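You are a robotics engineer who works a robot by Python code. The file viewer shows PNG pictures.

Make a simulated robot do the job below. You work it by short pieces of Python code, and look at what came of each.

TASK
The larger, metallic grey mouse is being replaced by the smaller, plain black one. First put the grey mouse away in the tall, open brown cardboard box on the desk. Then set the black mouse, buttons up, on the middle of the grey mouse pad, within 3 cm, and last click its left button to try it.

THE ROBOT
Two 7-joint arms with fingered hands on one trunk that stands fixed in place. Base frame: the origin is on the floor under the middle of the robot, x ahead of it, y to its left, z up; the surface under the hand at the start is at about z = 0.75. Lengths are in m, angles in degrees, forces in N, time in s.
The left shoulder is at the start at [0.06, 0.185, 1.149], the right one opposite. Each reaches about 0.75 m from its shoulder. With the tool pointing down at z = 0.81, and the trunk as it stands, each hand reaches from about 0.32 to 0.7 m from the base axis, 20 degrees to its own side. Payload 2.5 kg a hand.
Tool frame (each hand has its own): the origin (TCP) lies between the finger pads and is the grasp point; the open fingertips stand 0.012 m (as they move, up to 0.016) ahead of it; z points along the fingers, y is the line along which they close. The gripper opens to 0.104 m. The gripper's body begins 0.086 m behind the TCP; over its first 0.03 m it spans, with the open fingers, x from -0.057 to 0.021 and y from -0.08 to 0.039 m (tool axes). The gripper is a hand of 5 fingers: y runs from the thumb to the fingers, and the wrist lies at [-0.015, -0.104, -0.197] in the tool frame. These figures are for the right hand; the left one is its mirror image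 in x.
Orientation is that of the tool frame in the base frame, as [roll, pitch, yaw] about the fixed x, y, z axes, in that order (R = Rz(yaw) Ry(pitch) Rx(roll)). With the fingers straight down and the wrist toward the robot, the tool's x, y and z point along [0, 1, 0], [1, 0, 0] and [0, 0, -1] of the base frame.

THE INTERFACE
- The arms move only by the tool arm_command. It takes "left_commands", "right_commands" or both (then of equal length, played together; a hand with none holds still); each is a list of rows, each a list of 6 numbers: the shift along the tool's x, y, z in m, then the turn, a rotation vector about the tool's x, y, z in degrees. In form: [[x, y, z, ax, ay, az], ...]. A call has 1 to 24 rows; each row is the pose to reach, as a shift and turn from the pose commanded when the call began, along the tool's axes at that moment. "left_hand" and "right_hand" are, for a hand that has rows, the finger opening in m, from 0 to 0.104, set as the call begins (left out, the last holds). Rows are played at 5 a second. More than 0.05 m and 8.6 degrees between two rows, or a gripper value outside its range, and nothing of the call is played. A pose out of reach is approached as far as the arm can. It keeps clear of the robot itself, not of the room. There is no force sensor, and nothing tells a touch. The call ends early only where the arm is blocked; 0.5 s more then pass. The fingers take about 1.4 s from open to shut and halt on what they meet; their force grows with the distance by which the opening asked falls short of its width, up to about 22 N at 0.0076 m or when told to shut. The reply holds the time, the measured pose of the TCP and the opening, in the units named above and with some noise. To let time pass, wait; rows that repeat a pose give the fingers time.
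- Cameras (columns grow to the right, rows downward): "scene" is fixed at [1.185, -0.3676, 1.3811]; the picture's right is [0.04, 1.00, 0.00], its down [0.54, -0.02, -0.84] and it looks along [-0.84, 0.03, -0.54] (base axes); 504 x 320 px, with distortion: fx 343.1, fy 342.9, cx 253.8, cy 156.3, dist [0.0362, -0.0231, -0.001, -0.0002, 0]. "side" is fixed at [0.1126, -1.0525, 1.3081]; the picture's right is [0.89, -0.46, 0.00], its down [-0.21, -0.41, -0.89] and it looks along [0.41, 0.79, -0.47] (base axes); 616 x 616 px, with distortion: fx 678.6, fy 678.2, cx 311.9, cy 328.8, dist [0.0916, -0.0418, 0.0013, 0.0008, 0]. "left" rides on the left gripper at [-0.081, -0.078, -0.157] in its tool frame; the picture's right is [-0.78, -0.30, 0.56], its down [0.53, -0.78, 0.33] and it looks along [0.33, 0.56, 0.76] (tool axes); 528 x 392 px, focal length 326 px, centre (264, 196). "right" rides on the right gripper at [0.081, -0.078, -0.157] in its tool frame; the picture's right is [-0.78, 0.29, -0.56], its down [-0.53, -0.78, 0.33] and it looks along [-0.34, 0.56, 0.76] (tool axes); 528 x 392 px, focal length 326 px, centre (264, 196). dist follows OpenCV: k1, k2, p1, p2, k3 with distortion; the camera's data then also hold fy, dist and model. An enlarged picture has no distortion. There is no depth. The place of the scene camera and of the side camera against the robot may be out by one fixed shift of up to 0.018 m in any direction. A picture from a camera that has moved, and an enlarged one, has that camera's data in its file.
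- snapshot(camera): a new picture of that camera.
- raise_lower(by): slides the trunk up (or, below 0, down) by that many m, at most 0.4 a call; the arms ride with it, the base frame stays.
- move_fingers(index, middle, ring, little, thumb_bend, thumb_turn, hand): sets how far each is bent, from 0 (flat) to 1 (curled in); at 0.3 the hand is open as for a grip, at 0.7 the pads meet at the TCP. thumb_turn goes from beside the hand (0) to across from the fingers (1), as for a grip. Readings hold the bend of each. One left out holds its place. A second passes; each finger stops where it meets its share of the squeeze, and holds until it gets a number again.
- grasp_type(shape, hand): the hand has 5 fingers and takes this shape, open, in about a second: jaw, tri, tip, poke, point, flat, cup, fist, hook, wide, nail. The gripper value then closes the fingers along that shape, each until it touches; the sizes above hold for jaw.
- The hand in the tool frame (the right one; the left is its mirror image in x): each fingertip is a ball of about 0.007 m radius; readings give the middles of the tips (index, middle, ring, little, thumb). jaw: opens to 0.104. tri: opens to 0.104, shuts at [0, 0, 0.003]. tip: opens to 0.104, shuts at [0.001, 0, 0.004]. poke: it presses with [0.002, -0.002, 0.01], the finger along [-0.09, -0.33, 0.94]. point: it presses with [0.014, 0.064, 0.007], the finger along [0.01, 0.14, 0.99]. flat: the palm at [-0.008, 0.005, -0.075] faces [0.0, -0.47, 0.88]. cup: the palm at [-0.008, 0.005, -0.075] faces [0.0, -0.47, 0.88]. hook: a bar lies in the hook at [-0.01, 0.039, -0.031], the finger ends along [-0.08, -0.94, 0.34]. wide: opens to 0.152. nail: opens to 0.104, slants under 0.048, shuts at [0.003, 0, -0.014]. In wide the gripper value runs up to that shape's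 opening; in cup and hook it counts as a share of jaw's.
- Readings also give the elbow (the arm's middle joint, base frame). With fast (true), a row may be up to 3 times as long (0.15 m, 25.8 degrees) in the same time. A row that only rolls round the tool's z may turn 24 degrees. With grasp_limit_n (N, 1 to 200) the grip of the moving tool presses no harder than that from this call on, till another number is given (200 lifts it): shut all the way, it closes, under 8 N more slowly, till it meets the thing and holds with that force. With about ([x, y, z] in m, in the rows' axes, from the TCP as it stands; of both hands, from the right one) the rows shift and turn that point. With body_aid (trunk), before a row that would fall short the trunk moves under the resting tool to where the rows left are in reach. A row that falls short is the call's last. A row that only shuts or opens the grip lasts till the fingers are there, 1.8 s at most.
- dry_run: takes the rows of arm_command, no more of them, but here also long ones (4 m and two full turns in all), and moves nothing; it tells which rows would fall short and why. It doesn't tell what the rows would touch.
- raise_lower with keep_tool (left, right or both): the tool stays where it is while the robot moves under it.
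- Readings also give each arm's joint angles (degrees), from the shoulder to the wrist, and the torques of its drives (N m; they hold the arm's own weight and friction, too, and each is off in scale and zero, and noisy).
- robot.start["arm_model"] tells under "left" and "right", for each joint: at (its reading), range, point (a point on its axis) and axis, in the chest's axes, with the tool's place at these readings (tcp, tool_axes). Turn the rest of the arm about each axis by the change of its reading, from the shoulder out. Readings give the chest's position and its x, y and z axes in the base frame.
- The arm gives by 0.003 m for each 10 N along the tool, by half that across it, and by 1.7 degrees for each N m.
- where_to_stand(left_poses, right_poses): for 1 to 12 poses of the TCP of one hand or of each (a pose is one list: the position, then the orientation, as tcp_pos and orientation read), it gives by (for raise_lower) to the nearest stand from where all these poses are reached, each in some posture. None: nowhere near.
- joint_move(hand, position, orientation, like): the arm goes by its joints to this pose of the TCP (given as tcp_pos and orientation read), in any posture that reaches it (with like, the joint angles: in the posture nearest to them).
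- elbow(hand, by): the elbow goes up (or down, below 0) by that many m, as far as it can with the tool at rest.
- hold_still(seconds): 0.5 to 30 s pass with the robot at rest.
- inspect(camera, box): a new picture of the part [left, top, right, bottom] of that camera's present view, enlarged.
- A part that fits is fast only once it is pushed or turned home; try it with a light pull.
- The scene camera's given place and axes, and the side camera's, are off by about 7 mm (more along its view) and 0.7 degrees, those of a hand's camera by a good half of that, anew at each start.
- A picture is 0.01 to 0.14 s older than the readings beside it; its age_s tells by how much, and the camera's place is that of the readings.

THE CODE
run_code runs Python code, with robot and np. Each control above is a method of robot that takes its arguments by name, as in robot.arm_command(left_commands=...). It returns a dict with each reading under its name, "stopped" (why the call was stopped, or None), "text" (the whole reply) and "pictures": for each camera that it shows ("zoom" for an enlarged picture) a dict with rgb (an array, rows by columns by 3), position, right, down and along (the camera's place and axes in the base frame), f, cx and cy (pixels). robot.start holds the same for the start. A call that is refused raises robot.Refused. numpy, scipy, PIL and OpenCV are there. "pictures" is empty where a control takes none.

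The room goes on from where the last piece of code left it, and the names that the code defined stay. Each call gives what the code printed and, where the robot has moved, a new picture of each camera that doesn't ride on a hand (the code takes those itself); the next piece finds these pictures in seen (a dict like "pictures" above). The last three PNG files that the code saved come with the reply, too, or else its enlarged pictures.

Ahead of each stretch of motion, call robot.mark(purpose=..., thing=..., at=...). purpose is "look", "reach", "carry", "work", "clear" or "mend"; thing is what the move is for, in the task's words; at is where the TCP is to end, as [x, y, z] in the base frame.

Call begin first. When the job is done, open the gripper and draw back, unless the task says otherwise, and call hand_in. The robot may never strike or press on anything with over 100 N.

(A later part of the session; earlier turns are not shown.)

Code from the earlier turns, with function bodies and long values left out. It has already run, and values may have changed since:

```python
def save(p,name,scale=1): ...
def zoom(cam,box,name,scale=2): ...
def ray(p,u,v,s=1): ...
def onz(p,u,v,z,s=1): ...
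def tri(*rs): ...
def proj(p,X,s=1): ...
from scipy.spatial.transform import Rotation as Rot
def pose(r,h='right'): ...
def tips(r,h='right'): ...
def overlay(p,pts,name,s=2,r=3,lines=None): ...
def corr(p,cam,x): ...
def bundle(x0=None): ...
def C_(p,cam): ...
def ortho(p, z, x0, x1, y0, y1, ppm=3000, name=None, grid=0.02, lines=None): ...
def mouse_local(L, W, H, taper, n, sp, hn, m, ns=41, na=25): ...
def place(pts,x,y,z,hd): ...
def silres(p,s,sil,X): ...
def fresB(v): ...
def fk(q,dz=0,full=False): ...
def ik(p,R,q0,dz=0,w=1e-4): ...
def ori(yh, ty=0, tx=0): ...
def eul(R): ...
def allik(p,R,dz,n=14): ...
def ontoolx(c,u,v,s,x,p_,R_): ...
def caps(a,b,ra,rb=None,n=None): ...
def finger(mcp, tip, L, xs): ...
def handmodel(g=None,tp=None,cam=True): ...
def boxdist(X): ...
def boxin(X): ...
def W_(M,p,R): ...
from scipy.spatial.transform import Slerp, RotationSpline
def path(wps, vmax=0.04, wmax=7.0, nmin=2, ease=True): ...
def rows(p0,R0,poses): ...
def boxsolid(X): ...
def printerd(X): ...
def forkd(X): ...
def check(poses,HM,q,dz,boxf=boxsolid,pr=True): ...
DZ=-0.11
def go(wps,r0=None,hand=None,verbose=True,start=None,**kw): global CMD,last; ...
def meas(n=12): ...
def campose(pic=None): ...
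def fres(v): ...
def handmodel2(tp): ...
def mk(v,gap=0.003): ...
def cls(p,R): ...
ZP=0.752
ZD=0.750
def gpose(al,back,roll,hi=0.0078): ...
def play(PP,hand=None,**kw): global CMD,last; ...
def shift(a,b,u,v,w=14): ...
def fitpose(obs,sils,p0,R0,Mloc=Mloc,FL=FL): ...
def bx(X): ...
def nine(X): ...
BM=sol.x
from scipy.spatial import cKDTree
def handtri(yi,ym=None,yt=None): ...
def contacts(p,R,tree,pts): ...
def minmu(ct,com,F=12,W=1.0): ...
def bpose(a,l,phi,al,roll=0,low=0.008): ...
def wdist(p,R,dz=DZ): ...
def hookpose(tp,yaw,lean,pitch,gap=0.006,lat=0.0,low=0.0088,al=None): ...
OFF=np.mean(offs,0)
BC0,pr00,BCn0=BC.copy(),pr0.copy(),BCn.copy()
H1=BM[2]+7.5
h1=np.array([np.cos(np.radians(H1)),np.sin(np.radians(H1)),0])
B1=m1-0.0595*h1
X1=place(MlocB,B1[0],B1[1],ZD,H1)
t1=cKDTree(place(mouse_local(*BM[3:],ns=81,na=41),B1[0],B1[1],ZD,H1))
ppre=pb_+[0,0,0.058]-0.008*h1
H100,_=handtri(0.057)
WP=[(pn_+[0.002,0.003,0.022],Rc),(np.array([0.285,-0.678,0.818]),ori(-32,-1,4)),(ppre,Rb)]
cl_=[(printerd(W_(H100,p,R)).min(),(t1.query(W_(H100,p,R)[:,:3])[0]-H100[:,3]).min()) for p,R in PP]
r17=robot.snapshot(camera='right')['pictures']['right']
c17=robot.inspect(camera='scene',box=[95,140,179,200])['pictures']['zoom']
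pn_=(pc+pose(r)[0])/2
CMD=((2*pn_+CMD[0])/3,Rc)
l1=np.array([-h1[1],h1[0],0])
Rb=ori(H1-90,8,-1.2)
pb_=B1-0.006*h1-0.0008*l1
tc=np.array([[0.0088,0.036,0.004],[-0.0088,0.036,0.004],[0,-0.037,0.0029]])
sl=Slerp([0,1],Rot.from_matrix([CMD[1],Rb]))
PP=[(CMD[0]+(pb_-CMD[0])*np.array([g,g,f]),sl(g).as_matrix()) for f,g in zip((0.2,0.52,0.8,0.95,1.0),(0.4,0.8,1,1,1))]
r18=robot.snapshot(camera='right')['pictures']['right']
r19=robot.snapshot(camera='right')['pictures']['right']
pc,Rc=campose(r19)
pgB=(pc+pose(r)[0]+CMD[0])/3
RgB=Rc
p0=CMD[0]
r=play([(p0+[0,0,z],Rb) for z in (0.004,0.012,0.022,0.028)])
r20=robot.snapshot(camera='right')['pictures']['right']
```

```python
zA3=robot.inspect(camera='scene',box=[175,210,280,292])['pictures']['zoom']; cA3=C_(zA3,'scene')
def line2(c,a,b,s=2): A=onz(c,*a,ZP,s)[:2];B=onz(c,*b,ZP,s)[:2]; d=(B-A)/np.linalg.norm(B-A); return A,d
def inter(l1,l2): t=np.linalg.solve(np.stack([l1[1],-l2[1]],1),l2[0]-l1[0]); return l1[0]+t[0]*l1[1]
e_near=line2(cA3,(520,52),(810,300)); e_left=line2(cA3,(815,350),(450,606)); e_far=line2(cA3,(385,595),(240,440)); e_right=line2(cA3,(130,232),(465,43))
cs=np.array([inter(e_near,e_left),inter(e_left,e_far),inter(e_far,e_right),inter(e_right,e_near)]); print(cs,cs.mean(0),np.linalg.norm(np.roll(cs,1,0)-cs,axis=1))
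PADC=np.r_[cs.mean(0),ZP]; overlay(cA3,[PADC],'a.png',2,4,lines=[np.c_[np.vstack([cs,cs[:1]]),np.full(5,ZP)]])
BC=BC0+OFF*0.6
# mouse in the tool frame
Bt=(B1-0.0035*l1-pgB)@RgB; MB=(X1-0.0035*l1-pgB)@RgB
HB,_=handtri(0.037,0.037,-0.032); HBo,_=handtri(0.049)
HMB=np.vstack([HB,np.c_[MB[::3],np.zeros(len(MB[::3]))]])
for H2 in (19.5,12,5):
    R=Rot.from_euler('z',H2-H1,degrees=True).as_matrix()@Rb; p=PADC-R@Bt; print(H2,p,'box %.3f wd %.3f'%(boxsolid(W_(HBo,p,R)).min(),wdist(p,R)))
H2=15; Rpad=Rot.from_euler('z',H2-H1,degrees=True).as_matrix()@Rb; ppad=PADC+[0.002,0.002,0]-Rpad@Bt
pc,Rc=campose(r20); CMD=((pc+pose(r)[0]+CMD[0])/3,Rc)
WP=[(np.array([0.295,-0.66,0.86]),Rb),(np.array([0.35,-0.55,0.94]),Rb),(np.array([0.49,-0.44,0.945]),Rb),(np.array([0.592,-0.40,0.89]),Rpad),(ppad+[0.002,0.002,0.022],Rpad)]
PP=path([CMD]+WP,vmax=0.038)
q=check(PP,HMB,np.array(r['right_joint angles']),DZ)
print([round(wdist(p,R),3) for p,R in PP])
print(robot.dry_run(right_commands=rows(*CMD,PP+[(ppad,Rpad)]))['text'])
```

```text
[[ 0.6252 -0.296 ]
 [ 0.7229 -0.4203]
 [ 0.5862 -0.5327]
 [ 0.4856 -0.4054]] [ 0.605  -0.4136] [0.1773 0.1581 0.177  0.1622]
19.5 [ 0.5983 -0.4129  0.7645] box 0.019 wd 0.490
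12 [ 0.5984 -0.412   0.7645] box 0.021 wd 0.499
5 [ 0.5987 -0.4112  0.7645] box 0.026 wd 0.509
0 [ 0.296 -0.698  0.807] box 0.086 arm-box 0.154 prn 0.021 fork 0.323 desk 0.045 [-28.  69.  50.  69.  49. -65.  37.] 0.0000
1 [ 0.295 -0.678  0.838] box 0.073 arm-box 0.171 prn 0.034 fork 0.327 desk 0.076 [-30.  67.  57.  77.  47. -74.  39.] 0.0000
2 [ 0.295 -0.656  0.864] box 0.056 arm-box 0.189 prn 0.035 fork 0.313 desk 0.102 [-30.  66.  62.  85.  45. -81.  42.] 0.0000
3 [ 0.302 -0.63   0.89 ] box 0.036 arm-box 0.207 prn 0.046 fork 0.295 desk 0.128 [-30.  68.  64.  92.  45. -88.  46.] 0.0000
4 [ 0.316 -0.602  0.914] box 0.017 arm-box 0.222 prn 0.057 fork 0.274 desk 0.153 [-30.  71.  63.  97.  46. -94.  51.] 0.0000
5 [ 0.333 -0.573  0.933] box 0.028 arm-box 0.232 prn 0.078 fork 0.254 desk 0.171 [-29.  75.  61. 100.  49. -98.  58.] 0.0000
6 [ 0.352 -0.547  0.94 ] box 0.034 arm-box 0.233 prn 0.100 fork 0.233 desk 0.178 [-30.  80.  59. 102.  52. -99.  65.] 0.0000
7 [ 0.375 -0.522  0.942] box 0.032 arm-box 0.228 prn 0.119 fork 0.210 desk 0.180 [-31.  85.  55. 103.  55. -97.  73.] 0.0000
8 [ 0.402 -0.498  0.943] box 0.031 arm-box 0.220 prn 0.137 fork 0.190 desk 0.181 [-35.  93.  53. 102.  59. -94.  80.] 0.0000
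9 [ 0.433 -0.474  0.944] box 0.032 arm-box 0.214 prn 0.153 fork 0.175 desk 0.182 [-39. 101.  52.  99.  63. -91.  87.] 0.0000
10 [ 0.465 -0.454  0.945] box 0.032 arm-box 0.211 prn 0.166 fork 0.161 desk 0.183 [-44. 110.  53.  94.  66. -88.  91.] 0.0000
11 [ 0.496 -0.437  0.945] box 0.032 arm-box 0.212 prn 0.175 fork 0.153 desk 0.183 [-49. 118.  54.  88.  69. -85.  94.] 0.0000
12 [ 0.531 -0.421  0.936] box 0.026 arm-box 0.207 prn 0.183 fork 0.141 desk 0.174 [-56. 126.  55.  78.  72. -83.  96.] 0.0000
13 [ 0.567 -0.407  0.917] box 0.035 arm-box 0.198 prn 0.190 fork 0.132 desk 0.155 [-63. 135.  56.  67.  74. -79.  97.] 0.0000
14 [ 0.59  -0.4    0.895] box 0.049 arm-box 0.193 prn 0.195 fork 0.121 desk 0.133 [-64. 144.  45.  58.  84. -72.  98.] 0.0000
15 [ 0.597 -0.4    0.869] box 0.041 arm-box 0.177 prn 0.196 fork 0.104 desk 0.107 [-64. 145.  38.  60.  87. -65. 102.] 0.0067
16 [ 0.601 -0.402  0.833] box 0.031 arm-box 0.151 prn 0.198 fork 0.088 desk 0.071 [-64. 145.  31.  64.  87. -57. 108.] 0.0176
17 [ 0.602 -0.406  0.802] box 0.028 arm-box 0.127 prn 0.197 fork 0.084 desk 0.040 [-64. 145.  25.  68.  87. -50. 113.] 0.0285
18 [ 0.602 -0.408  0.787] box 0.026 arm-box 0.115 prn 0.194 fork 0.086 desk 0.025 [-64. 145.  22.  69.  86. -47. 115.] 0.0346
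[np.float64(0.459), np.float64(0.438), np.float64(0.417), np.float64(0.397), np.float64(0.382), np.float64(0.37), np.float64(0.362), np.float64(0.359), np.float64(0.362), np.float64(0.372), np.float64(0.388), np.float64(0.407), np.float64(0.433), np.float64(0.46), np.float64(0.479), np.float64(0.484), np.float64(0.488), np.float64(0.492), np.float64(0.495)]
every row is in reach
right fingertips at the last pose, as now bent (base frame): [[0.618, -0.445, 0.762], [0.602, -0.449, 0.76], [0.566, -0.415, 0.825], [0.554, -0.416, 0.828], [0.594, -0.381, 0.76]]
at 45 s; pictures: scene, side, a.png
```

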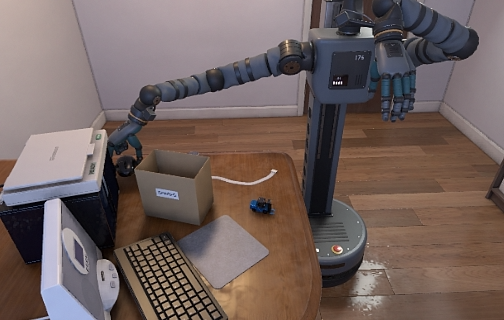

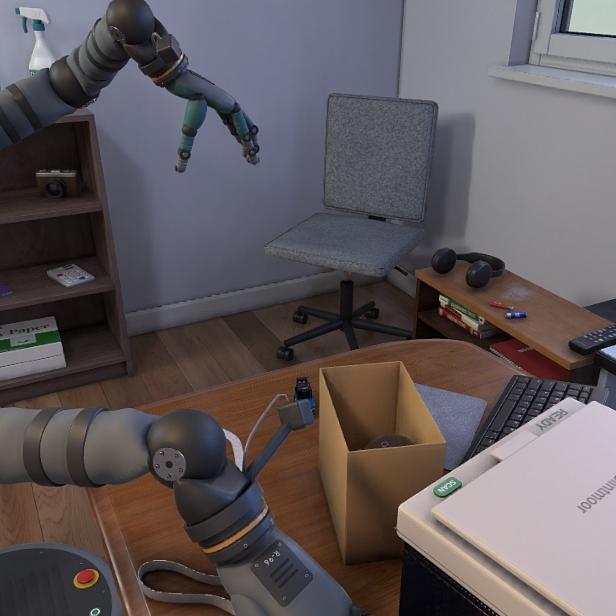

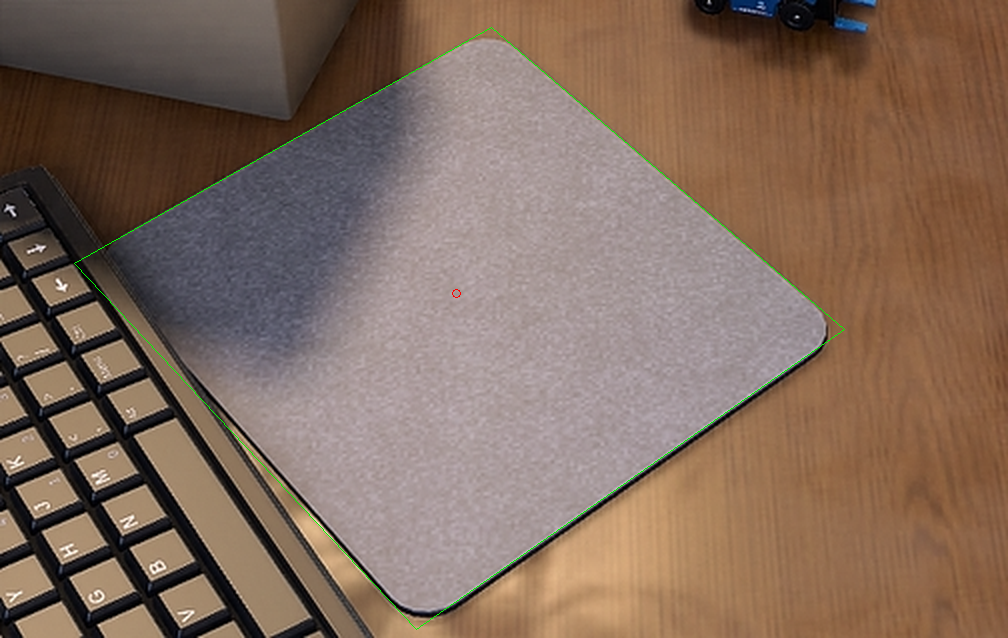

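```python
H2=19.5; Rpad=Rb; ppad=PADC+[0.002,0.002,0]-Rpad@Bt
WP=[(np.array([0.292,-0.665,0.87]),Rb),(np.array([0.345,-0.56,0.945]),Rb),(np.array([0.49,-0.44,0.948]),Rb),(np.array([0.592,-0.40,0.89]),Rpad),(ppad+[0.001,0.002,0.02],Rpad)]
PP=path([CMD]+WP,vmax=0.036)
print(len(PP),np.round([boxsolid(W_(HMB,p,R)).min() for p,R in PP],3),np.round([printerd(W_(HMB,p,R)).min() for p,R in PP],3))
dr=robot.dry_run(right_commands=rows(*CMD,PP+[(ppad,Rpad)])); print(dr['text'],[k for k in dr])
assert 'every row is in reach' in dr['text'] and min(boxsolid(W_(HMB,p,R)).min() for p,R in PP)>0.02
robot.mark(purpose='carry',thing='black mouse',at=[float(a) for a in ppad])
r=play(PP)
r21=robot.snapshot(camera='right')['pictures']['right']; save(r21,'r21.png',2)
pc,Rc=campose(r21); pn_=(pc+pose(r)[0])/2
c21=robot.inspect(camera='scene',box=[175,195,280,277])['pictures']['zoom']; overlay(C_(c21,'scene'),W_(MB,pn_,Rc)[::3],'c21.png',2,1)
s21=robot.inspect(camera='side',box=[380,320,500,440])['pictures']['zoom']; overlay(C_(s21,'side'),W_(MB,pn_,Rc)[::3],'s21.png',1.5,1)
```

```text
20 [0.088 0.08  0.066 0.048 0.027 0.031 0.04  0.037 0.035 0.035 0.035 0.036
 0.034 0.03  0.037 0.045 0.037 0.028 0.026 0.024] [0.02  0.033 0.033 0.04  0.049 0.065 0.088 0.107 0.126 0.143 0.158 0.17
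 0.178 0.184 0.191 0.196 0.196 0.199 0.197 0.194]
every row is in reach
right fingertips at the last pose, as now bent (base frame): [[0.621, -0.444, 0.762], [0.605, -0.45, 0.76], [0.567, -0.418, 0.825], [0.554, -0.42, 0.828], [0.592, -0.382, 0.76]] ['stopped', 'text', 'every row is in reach', 'right fingertips at the last pose, as now bent (base frame)', 'pictures']
rows 20 stopped None t 51.5 tcp [ 0.603  -0.4099  0.7853] err [ 0.0017 -0.001   0.0008] errcam [ 0.0021 -0.0007  0.0016] rot err [-0.1787 -0.0137 -0.1157] grip 0.0537 
 q [60.8, 33.4, -35.5, 54.5, 12.8, -84.5, 75.6] elbow [0.2672, -0.3238, 0.9402] tips [[0.0074, 0.037, 0.0036], [-0.0081, 0.036, 0.0038], [-0.025, -0.0038, -0.0659], [-0.0371, -0.0061, -0.0707], [0.002, -0.0311, 0.0034]] torques [9.08, 2.65, 2.46, 3.1, -0.79, 0.35, 0.05]
at 52 s; pictures: scene, side, r21.png, c21.png, s21.png
```

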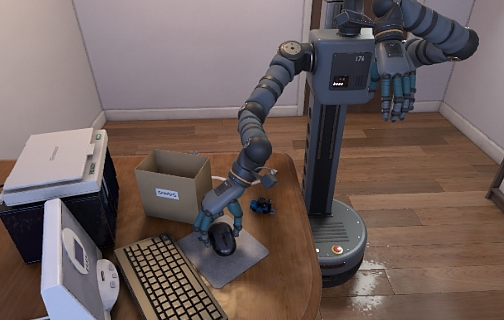

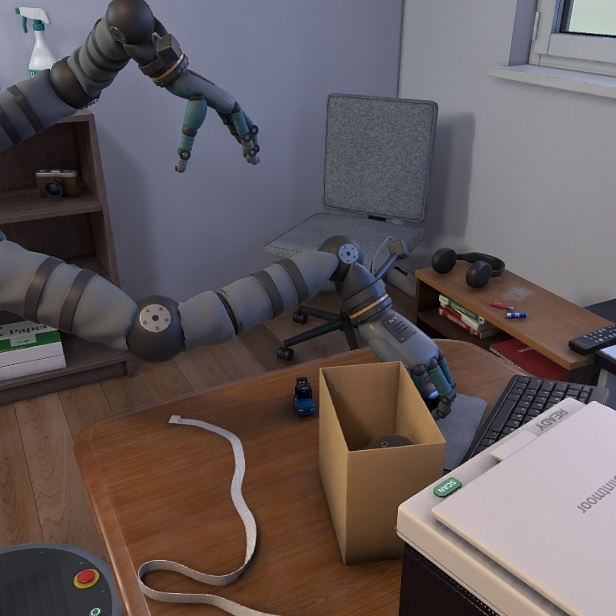

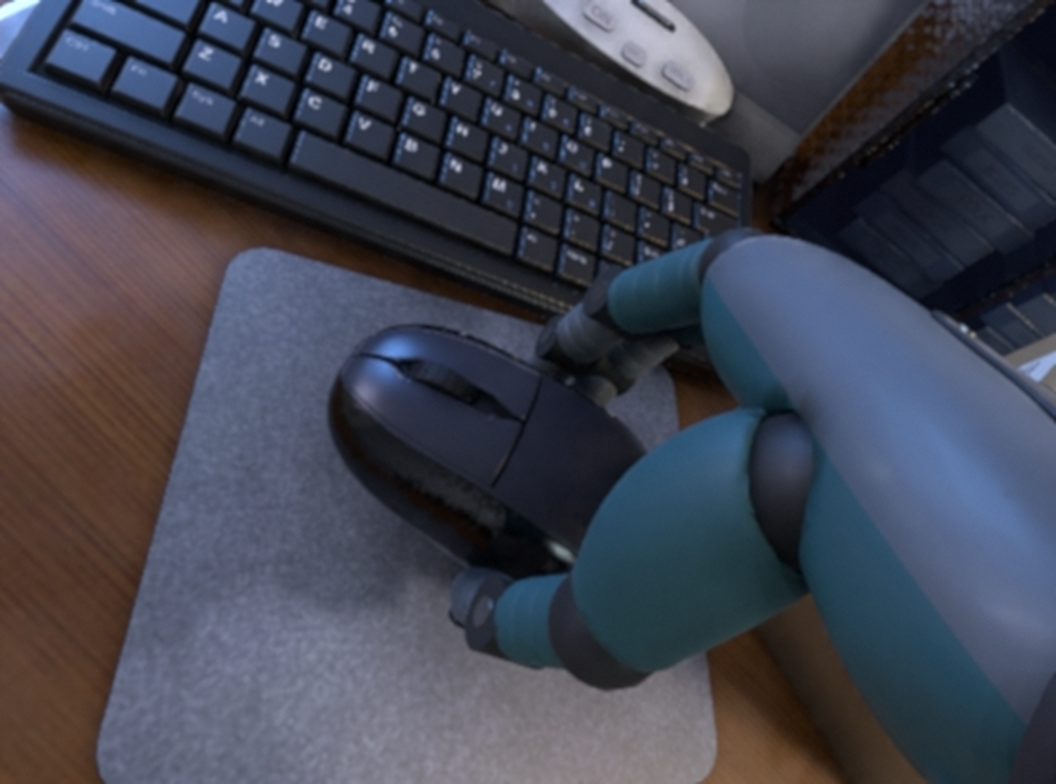

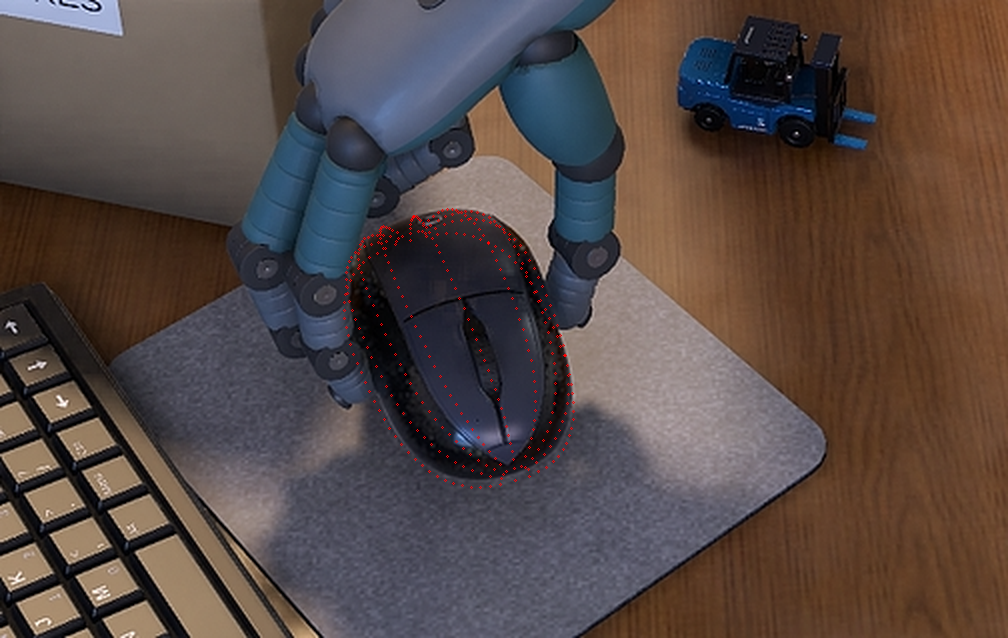

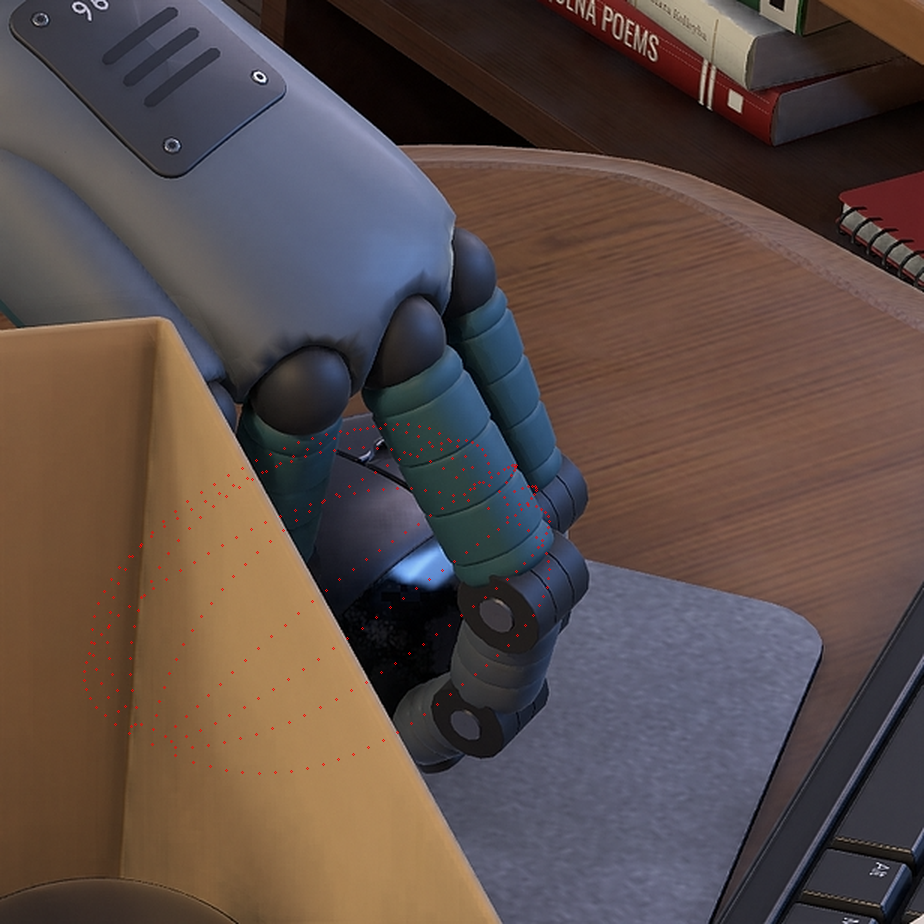

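```python
CMD=(pn_,Rc)
pset=ppad+[-0.001,0.0,-0.0003]
d=pset-pn_
r=play([(pn_+d*f,Rpad) for f in (0.4,0.75,0.93,1.0)])
print('on pad',r['right_tcp_pos'])
robot.mark(purpose='clear',thing='black mouse',at=[float(a) for a in pset+[0.015,0.02,0.06]])
r=play([CMD]*3,hand=0.082)
r22=robot.snapshot(camera='right')['pictures']['right']; save(r22,'r22.png',2)
c22=zoom('scene',[175,200,280,282],'c22.png')
```

```text
rows 4 stopped None t 52.8 tcp [ 0.5988 -0.4108  0.764 ] err [-0.0005  0.0001 -0.0002] errcam [0.0011 0.0005 0.0008] rot err [-0.1742 -0.0386 -0.0116] grip 0.0537 
 q [58.0, 33.5, -35.3, 54.7, 12.4, -82.3, 77.0] elbow [0.2658, -0.3239, 0.9277] tips [[0.0074, 0.037, 0.0036], [-0.0081, 0.036, 0.0038], [-0.025, -0.0038, -0.0659], [-0.0371, -0.0061, -0.0707], [0.002, -0.0311, 0.0034]] torques [7.75, 2.3, 2.28, 2.19, -0.54, 0.15, -0.1]
on pad [0.5988, -0.4108, 0.764]
rows 3 stopped None t 55.3 tcp [ 0.5988 -0.4105  0.7637] err [-0.0005  0.0004 -0.0005] errcam [0.0003 0.0005 0.0009] rot err [-0.3641  0.0124  0.1077] grip 0.0836 
 q [57.9, 33.5, -35.3, 54.7, 12.4, -82.2, 77.0] elbow [0.2654, -0.3236, 0.9244] tips [[0.0086, 0.0474, 0.004], [-0.0093, 0.0482, 0.0036], [-0.0249, -0.0073, -0.0547], [-0.0371, -0.0083, -0.0619], [0.0005, -0.0496, 0.0034]] torques [7.12, 3.02, 2.24, 2.48, -0.53, 0.16, 0.01]
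c22.png (319, 504, 3) 1339.1 354.2 -170.4
at 55 s; pictures: scene, side, r22.png, c22.png
```

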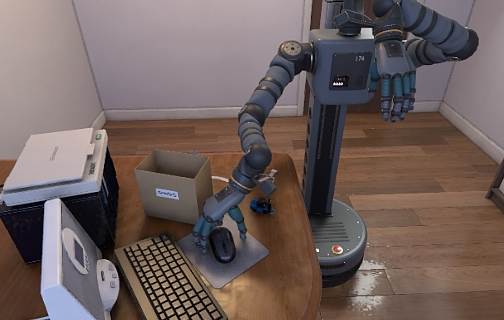

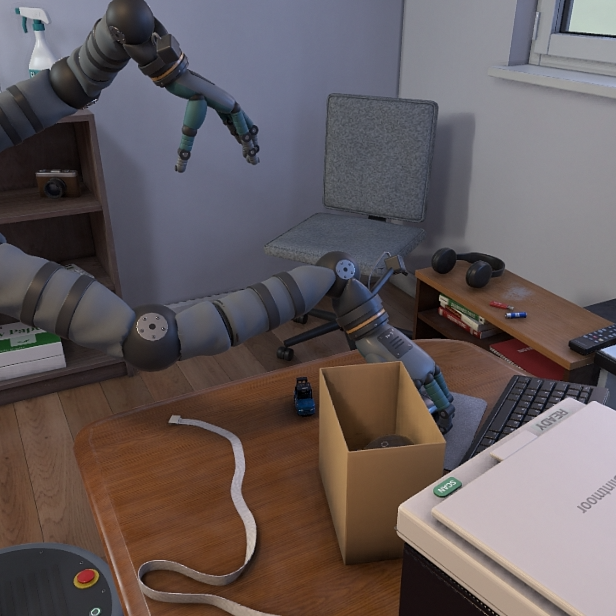

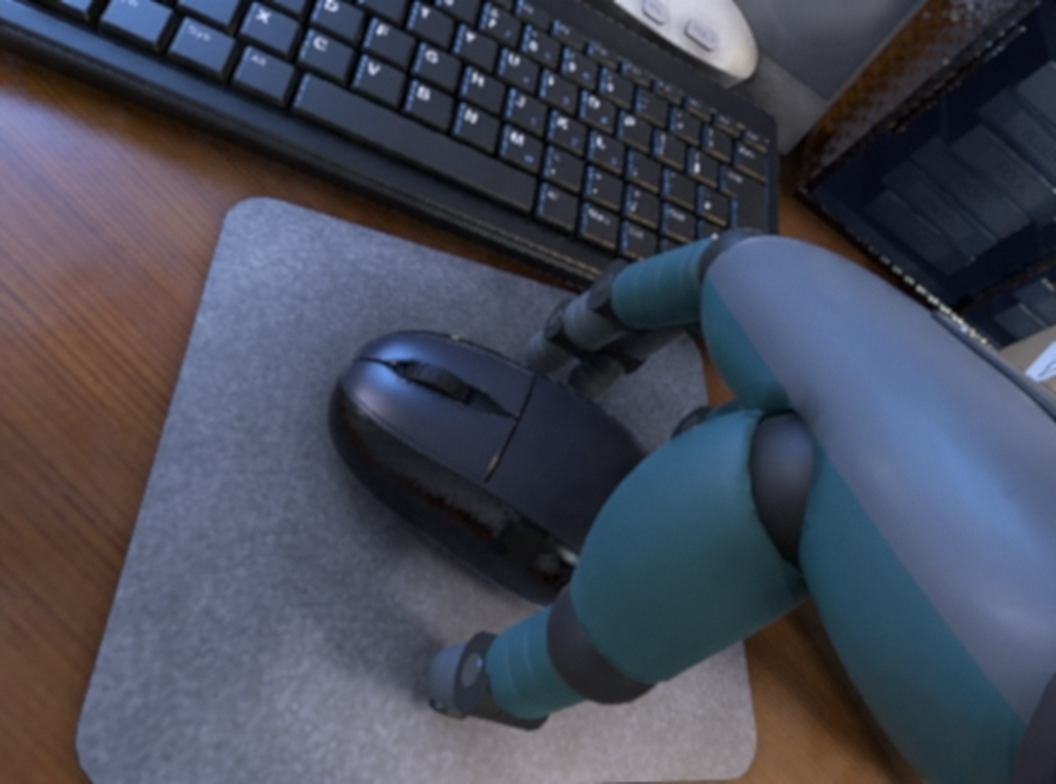

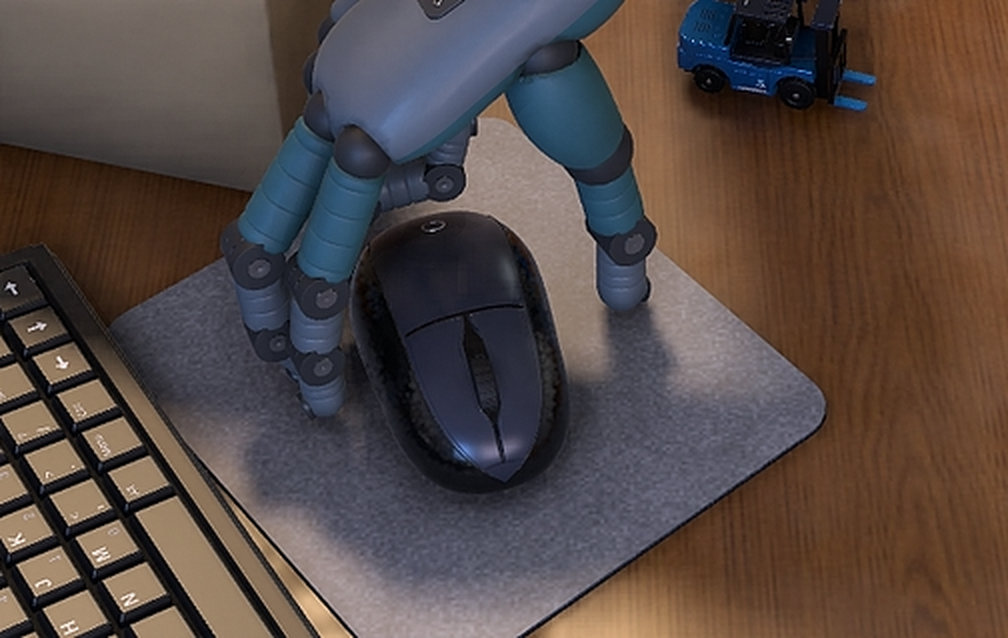

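```python
c22c=C_(c22,'scene'); r22c=C_(r22,'right')
F={}
for n,a,b in (('sL',(525,306),(487,480)),('sM',(466,314),(519,418)),('sR',(406,335),(536,374)),('slot',(497,432),(393,364)),('front',(503,461),(357,358))):
    F[n],e=tri(ray(c22c,*a,2),ray(r22c,*b,2)); print(n,F[n],e)
h2=F['front']-F['sM']; h2[2]=0; h2/=np.linalg.norm(h2); l2=np.array([-h2[1],h2[0],0]); print('heading',np.degrees(np.arctan2(h2[1],h2[0])))
for n in F: print(n,(F[n]-F['sM'])@h2,(F[n]-F['sM'])@l2,F[n][2]-ZP)
ctr=F['sM']-0.0105*h2; print('centre off pad middle',(ctr-PADC)[:2])
btn=F['sM']+0.017*h2+0.011*l2; btn[2]=0.7825
Rclk=ori(-45,4,-12); TIP=np.array([0.002,-0.002,0.01])
pclk=btn-Rclk@TIP; ppre=pclk+[0,0,0.045]; print(pclk,wdist(pclk,Rclk),wdist(ppre,Rclk))
pc,Rc=campose(r22); CMD=((pc+pose(r)[0]+CMD[0])/3,Rc)
tM=cKDTree(place(mouse_local(*BM[3:],ns=81,na=41),ctr[0],ctr[1],ZP,np.degrees(np.arctan2(h2[1],h2[0]))))
PP=path([CMD,(CMD[0]+[0.002,0.002,0.036],Rc),(ppre,Rclk)],vmax=0.022,wmax=7)
for p,R in PP:
    X=W_(HBo,p,R); print(p,'box %.3f mouse %.3f wd %.3f'%(boxsolid(X).min(),(tM.query(X[:,:3])[0]-X[:,3]).min(),wdist(p,R)))
print(robot.dry_run(right_commands=rows(*CMD,PP+[(pclk-[0,0,0.005],Rclk)]))['text'])
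```

```text
sL [ 0.6131 -0.391   0.788 ] [0.0003, 0.0003]
sM [ 0.618  -0.4083  0.7909] [0.0004, 0.0004]
sR [ 0.6224 -0.4257  0.7874] [0.0, 0.0]
slot [ 0.6509 -0.4     0.778 ] [0.0015, 0.0015]
front [ 0.6584 -0.3975  0.7733] [0.0004, 0.0004]
heading 14.884107095532341
sL -0.00025291572598732976 0.01795177204992839 0.03604073086631587
sM 0.0 0.0 0.03890362907982503
sR -0.00016641172460823321 -0.017946551155264008 0.035378841832667596
slot 0.03392782528567719 -0.0004901123709995402 0.025953573355465553
front 0.04182339016832751 1.632873853602608e-19 0.021321869507655244
centre off pad middle [0.0029 0.0026]
[ 0.6296 -0.3951  0.7925] 0.47347740914228703 0.46828265964548654
[ 0.5994 -0.4102  0.7767] box 0.022 mouse 0.010 wd 0.489
[ 0.6009 -0.4089  0.7975] box 0.024 mouse 0.017 wd 0.487
[ 0.6038 -0.4069  0.8114] box 0.028 mouse 0.027 wd 0.483
[ 0.6096 -0.404   0.8236] box 0.037 mouse 0.039 wd 0.476
[ 0.618  -0.4002  0.8327] box 0.050 mouse 0.043 wd 0.470
[ 0.6257 -0.3968  0.8367] box 0.061 mouse 0.044 wd 0.468
[ 0.6296 -0.3951  0.8375] box 0.066 mouse 0.044 wd 0.468
every row is in reach
right fingertips at the last pose, as now bent (base frame): [[0.668, -0.423, 0.792], [0.655, -0.436, 0.791], [0.595, -0.403, 0.836], [0.584, -0.41, 0.842], [0.595, -0.361, 0.772]]
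at 55 s; pictures: scene, side
```

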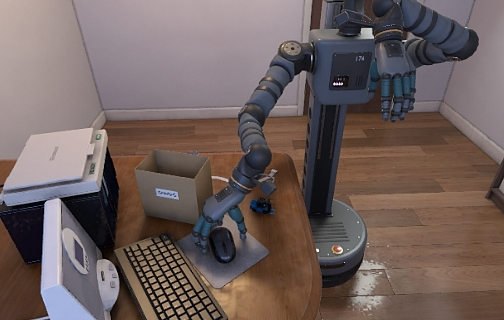

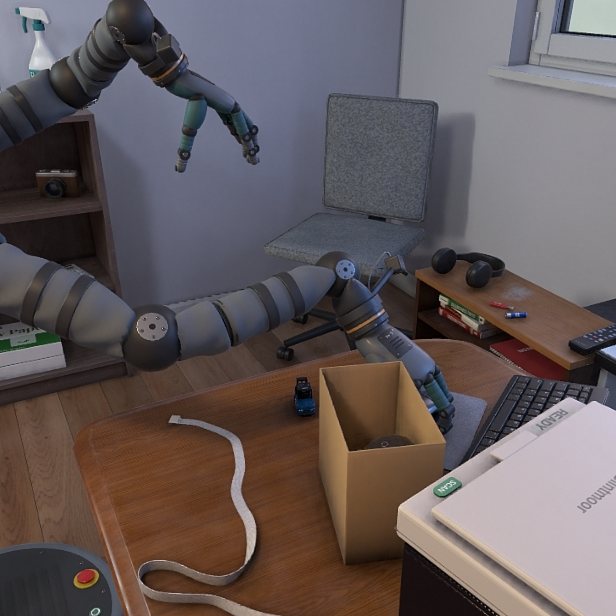

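```python
ppre=pclk+[0,0,0.04]
PP=path([CMD,(CMD[0]+[0.002,0.002,0.036],Rc),(ppre,Rclk)],vmax=0.022,wmax=7)
robot.mark(purpose='reach',thing='left button of the black mouse',at=[float(a) for a in pclk])
r=play(PP)
r=robot.grasp_type(shape='poke',hand='right'); print(r['right_fingertips'],r['right_bend'],r['right_tcp_pos'],r['right_grip_width'])
r23=robot.inspect(camera='right',box=[130,130,350,310])['pictures']['zoom']; save(r23,'r23.png',2)
c23=zoom('scene',[185,205,269,265],'c23.png')
s23=zoom('side',[385,330,490,435],'s23.png',1.5)
```

```text
rows 7 stopped None t 57.1 tcp [ 0.6272 -0.3972  0.8323] err [-0.0024 -0.0021 -0.0002] errcam [-0.0017 -0.0014 -0.0003] rot err [ 0.3349  0.2225 -0.1202] grip 0.0837 
 q [59.9, 38.9, -38.2, 65.6, 16.5, -74.9, 57.3] elbow [0.2574, -0.3431, 0.9449] tips [[0.0086, 0.0474, 0.004], [-0.0093, 0.0482, 0.0036], [-0.0249, -0.0073, -0.0547], [-0.0371, -0.0083, -0.0619], [-0.0002, -0.0491, 0.0029]] torques [7.8, 2.73, 3.47, 2.87, -0.6, 0.55, -0.01]
[[0.0014, 0.0044, 0.0036], [-0.0094, -0.0041, -0.0454], [-0.0252, -0.0069, -0.051], [-0.0391, -0.0095, -0.0546], [0.0106, 0.0013, -0.0381]] [0.68, 0.92, 0.92, 0.92, 1.0, 0.93] [0.6269, -0.3972, 0.8322] 0.0
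c23.png (319, 504, 3) 1829.1 394.2 -259.4
s23.png (616, 616, 3) 3992.5 -426.6 -6.6
at 59 s; pictures: scene, side, r23.png, c23.png, s23.png
```

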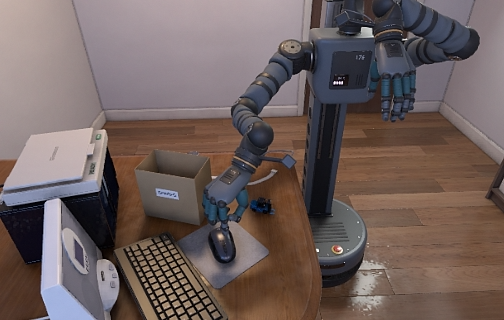

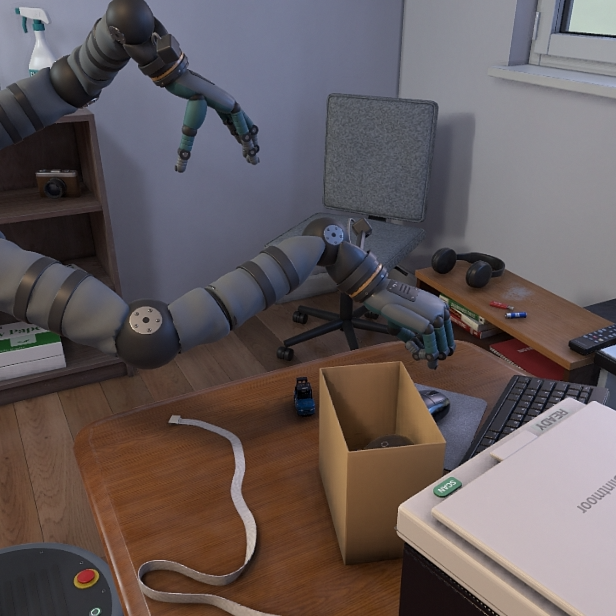

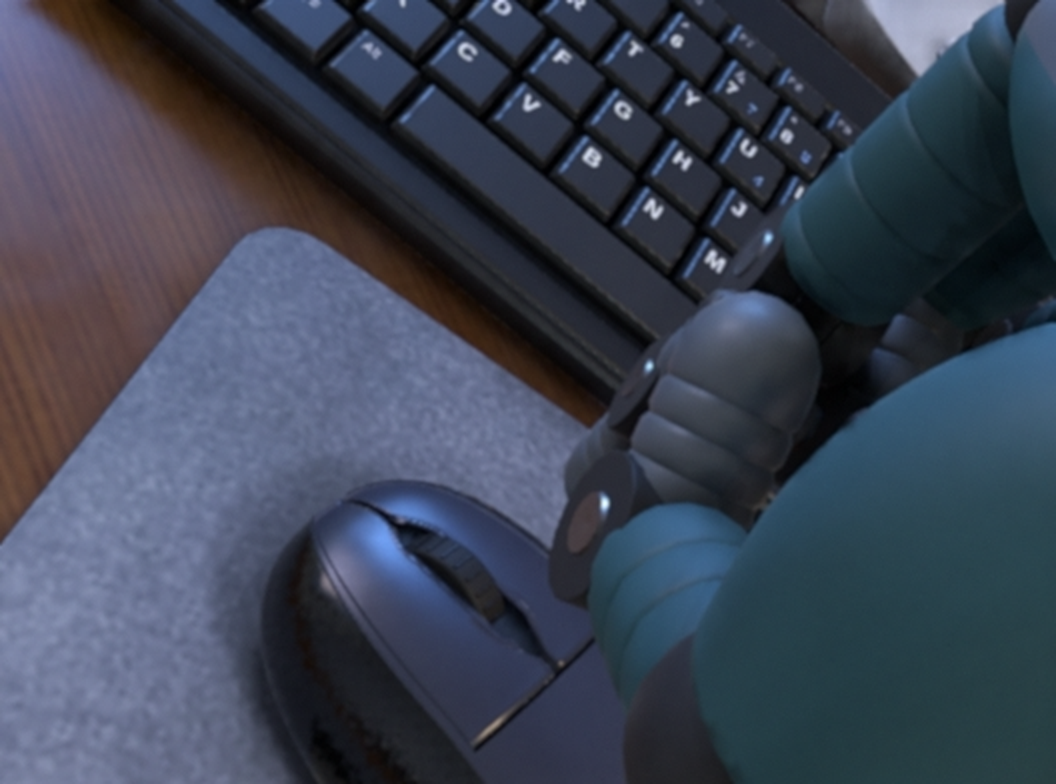

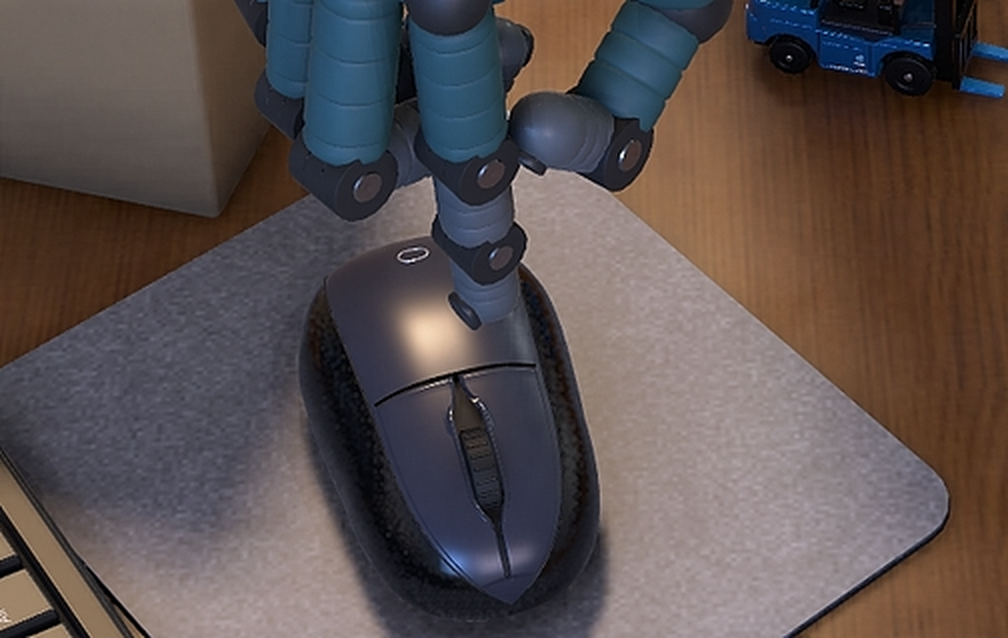

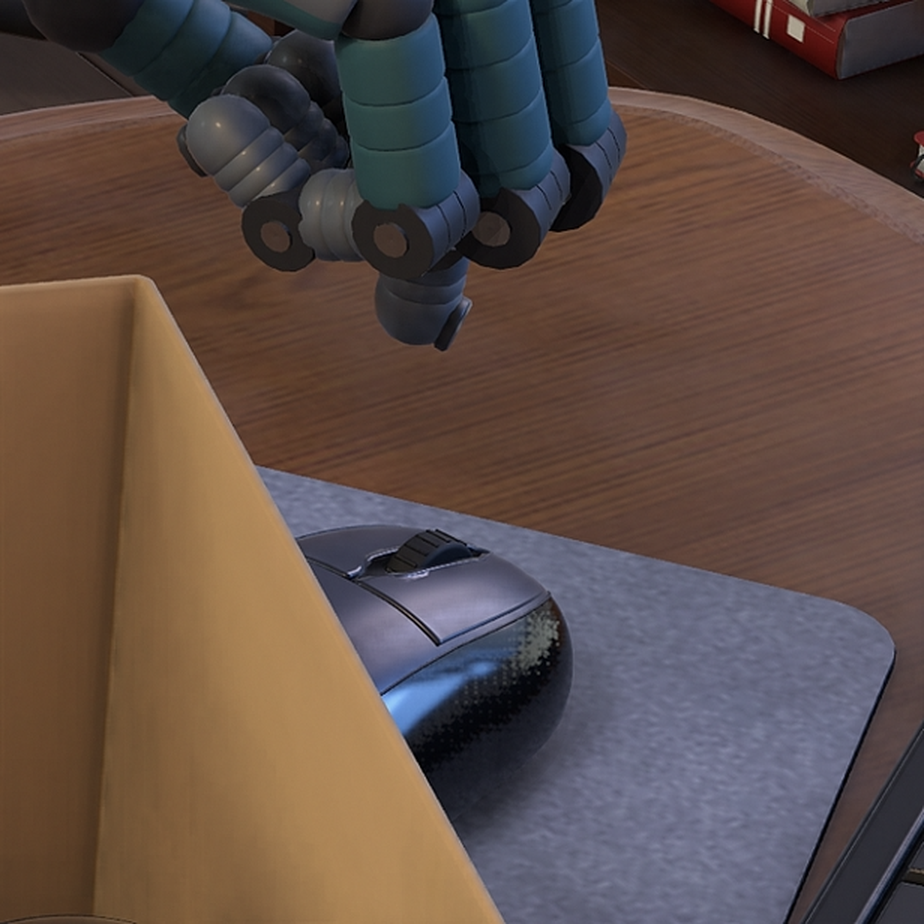

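```python
c23c=C_(c23,'scene'); s23c=C_(s23,'side'); r23c=C_(r23,'right')
tipv,e=tri(ray(c23c,487,291,2),ray(s23c,416,305,1.5)); pc,Rc=campose(); pn_=(pc+pose(r)[0])/2
tipc=np.array(r['right_fingertips'][0]); print('tip seen',tipv,e,'by readings',pn_+Rc@tipc)
G={}
G['sM'],e=tri(ray(c23c,456,377,2),ray(s23c,352,578,1.5)); print(G['sM'],e)
G['sR'],e=tri(ray(c23c,376,405,2),ray(s23c,440,644,1.5)); print(G['sR'],e)
print('3 views',tri(ray(c23c,456,377,2),ray(s23c,352,578,1.5),ray(r23c,560,668,2)))
def rel(X): d=X-G['sM']; return np.array([d@h2,d@l2,X[2]-ZP])
def onlat(c,u,v,s,lat): o,d=ray(c,u,v,s); return o+d*(lat-(o-G['sM'])@l2)/(d@l2)
print('sM',rel(G['sM']),'sR',rel(G['sR']))
for uv in ((390,566),(410,543),(436,531),(462,541),(474,553)): print('wheel',rel(onlat(s23c,*uv,1.5,0)))
for uv in ((400,573),(430,573),(460,564),(490,552)): print('slot right edge',rel(onlat(s23c,*uv,1.5,-0.0038)))
# right button's outer edge (mirror of the left one): scene curve against side curve
side_curve=np.array([(440,644),(475,630),(510,615),(535,603),(549,595)],float); sc=np.vstack([np.linspace(a,b,30) for a,b in zip(side_curve[:-1],side_curve[1:])])
for uv in ((385,435),(396,465),(410,500),(428,533)):
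    best=min((tri(ray(c23c,*uv,2),ray(s23c,*w,1.5)) for w in sc),key=lambda t:t[1][0]); print('outer edge',rel(best[0]),best[1])
```

```text
tip seen [ 0.6307 -0.3993  0.8282] [0.0, 0.0] by readings [ 0.6319 -0.3993  0.8297]
[ 0.6153 -0.4086  0.7871] [0.0001, 0.0001]
[ 0.6196 -0.4261  0.7838] [0.0003, 0.0003]
3 views (array([ 0.6162, -0.4086,  0.7875]), [0.0005, 0.0009, 0.0011])
sM [0.     0.     0.0351] sR [-0.0003 -0.018   0.0318]
wheel [0.0098 0.     0.0329]
wheel [0.0145 0.     0.0352]
wheel [0.0211 0.     0.0346]
wheel [0.0284 0.     0.0294]
wheel [0.032  0.     0.0255]
slot right edge [ 0.0074 -0.0038  0.0345]
slot right edge [ 0.0154 -0.0038  0.031 ]
slot right edge [ 0.0232 -0.0038  0.0292]
slot right edge [ 0.031  -0.0038  0.028 ]
outer edge [ 0.0067 -0.0175  0.0299] [0.0, 0.0]
outer edge [ 0.0141 -0.0168  0.0282] [0.0, 0.0]
outer edge [ 0.0226 -0.0158  0.026 ] [0.0, 0.0]
outer edge [ 0.03   -0.0137  0.0232] [0.0, 0.0]
at 59 s; pictures: none, as the robot has not moved
```

```python
goal=G['sM']+0.018*h2+0.0135*l2; goal[2]=ZP+0.0365      # ball centre at first touch, fixed-camera frame
bias=(pn_+Rc@tipc)-tipv
Hp,_=handtri(0.0044,0.0044,-0.01)
for yh,ln in ((-10,0),(-15,0),(-20,0),(-12,-5)):
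    R=ori(yh,ln,-12); p=goal+bias-R@tipc; print(yh,ln,p,'box %.3f wd %.3f'%(boxsolid(W_(Hp,p,R)).min(),wdist(p,R)))
Rclk=ori(-14,-2,-12); pclk=goal+bias-Rclk@tipc; print('box',boxsolid(W_(Hp,pclk,Rclk)).min())
CMD=(pn_,Rc)
sl=Slerp([0,1],Rot.from_matrix([Rc,Rclk])); t0=pn_+Rc@tipc; t1_=goal+bias+[0,0,0.006]
PP=[]
for f,g in zip((0.1,0.32,0.56,0.78,0.94,1.0),(0.15,0.39,0.63,0.86,1,1)):
    R=sl(g).as_matrix(); PP.append((t0+(t1_-t0)*np.array([g,g,f])-R@tipc,R))
dr=robot.dry_run(right_commands=rows(*CMD,PP))['text']; print(dr)
assert 'every row is in reach' in dr and boxsolid(W_(Hp,pclk,Rclk)).min()>0.012
robot.mark(purpose='reach',thing='left button of the black mouse',at=[float(a) for a in pclk])
r=play(PP)
r24=robot.inspect(camera='right',box=[190,170,320,300])['pictures']['zoom']; save(r24,'r24.png',2)
c24=zoom('scene',[185,212,269,272],'c24.png')
s24=zoom('side',[385,340,490,445],'s24.png',1.5)
```

```text
-10 0 [ 0.6252 -0.3915  0.7926] box 0.038 wd 0.472
-15 0 [ 0.6252 -0.391   0.7926] box 0.046 wd 0.468
-20 0 [ 0.6252 -0.3906  0.7926] box 0.054 wd 0.465
-12 -5 [ 0.6253 -0.3911  0.7927] box 0.052 wd 0.467
box 0.04879641908812672
every row is in reach
right fingertips at the last pose, as now bent (base frame): [[0.632, -0.39, 0.794], [0.611, -0.394, 0.84], [0.603, -0.409, 0.846], [0.597, -0.421, 0.85], [0.622, -0.376, 0.834]]
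rows 6 stopped None t 60.2 tcp [ 0.6258 -0.3909  0.796 ] err [ 0.0006  0.0001 -0.0026] errcam [-0.0006 -0.     -0.0024] rot err [-0.0612 -0.2428  0.2785] grip 0.0 
 q [53.2, 46.5, -37.8, 66.7, 37.9, -54.1, 23.6] elbow [0.2277, -0.3696, 0.9372] tips [[0.002, 0.0007, 0.0031], [-0.0079, -0.0034, -0.0475], [-0.0247, -0.0062, -0.0542], [-0.0382, -0.0076, -0.0617], [0.0059, -0.0029, -0.0409]] torques [7.36, 3.85, 4.19, 2.73, -0.42, 0.71, 0.13]
c24.png (319, 504, 3) 1829.1 394.2 -296.7
s24.png (616, 616, 3) 3992.5 -426.6 -65.1
at 60 s; pictures: scene, side, r24.png, c24.png, s24.png
```

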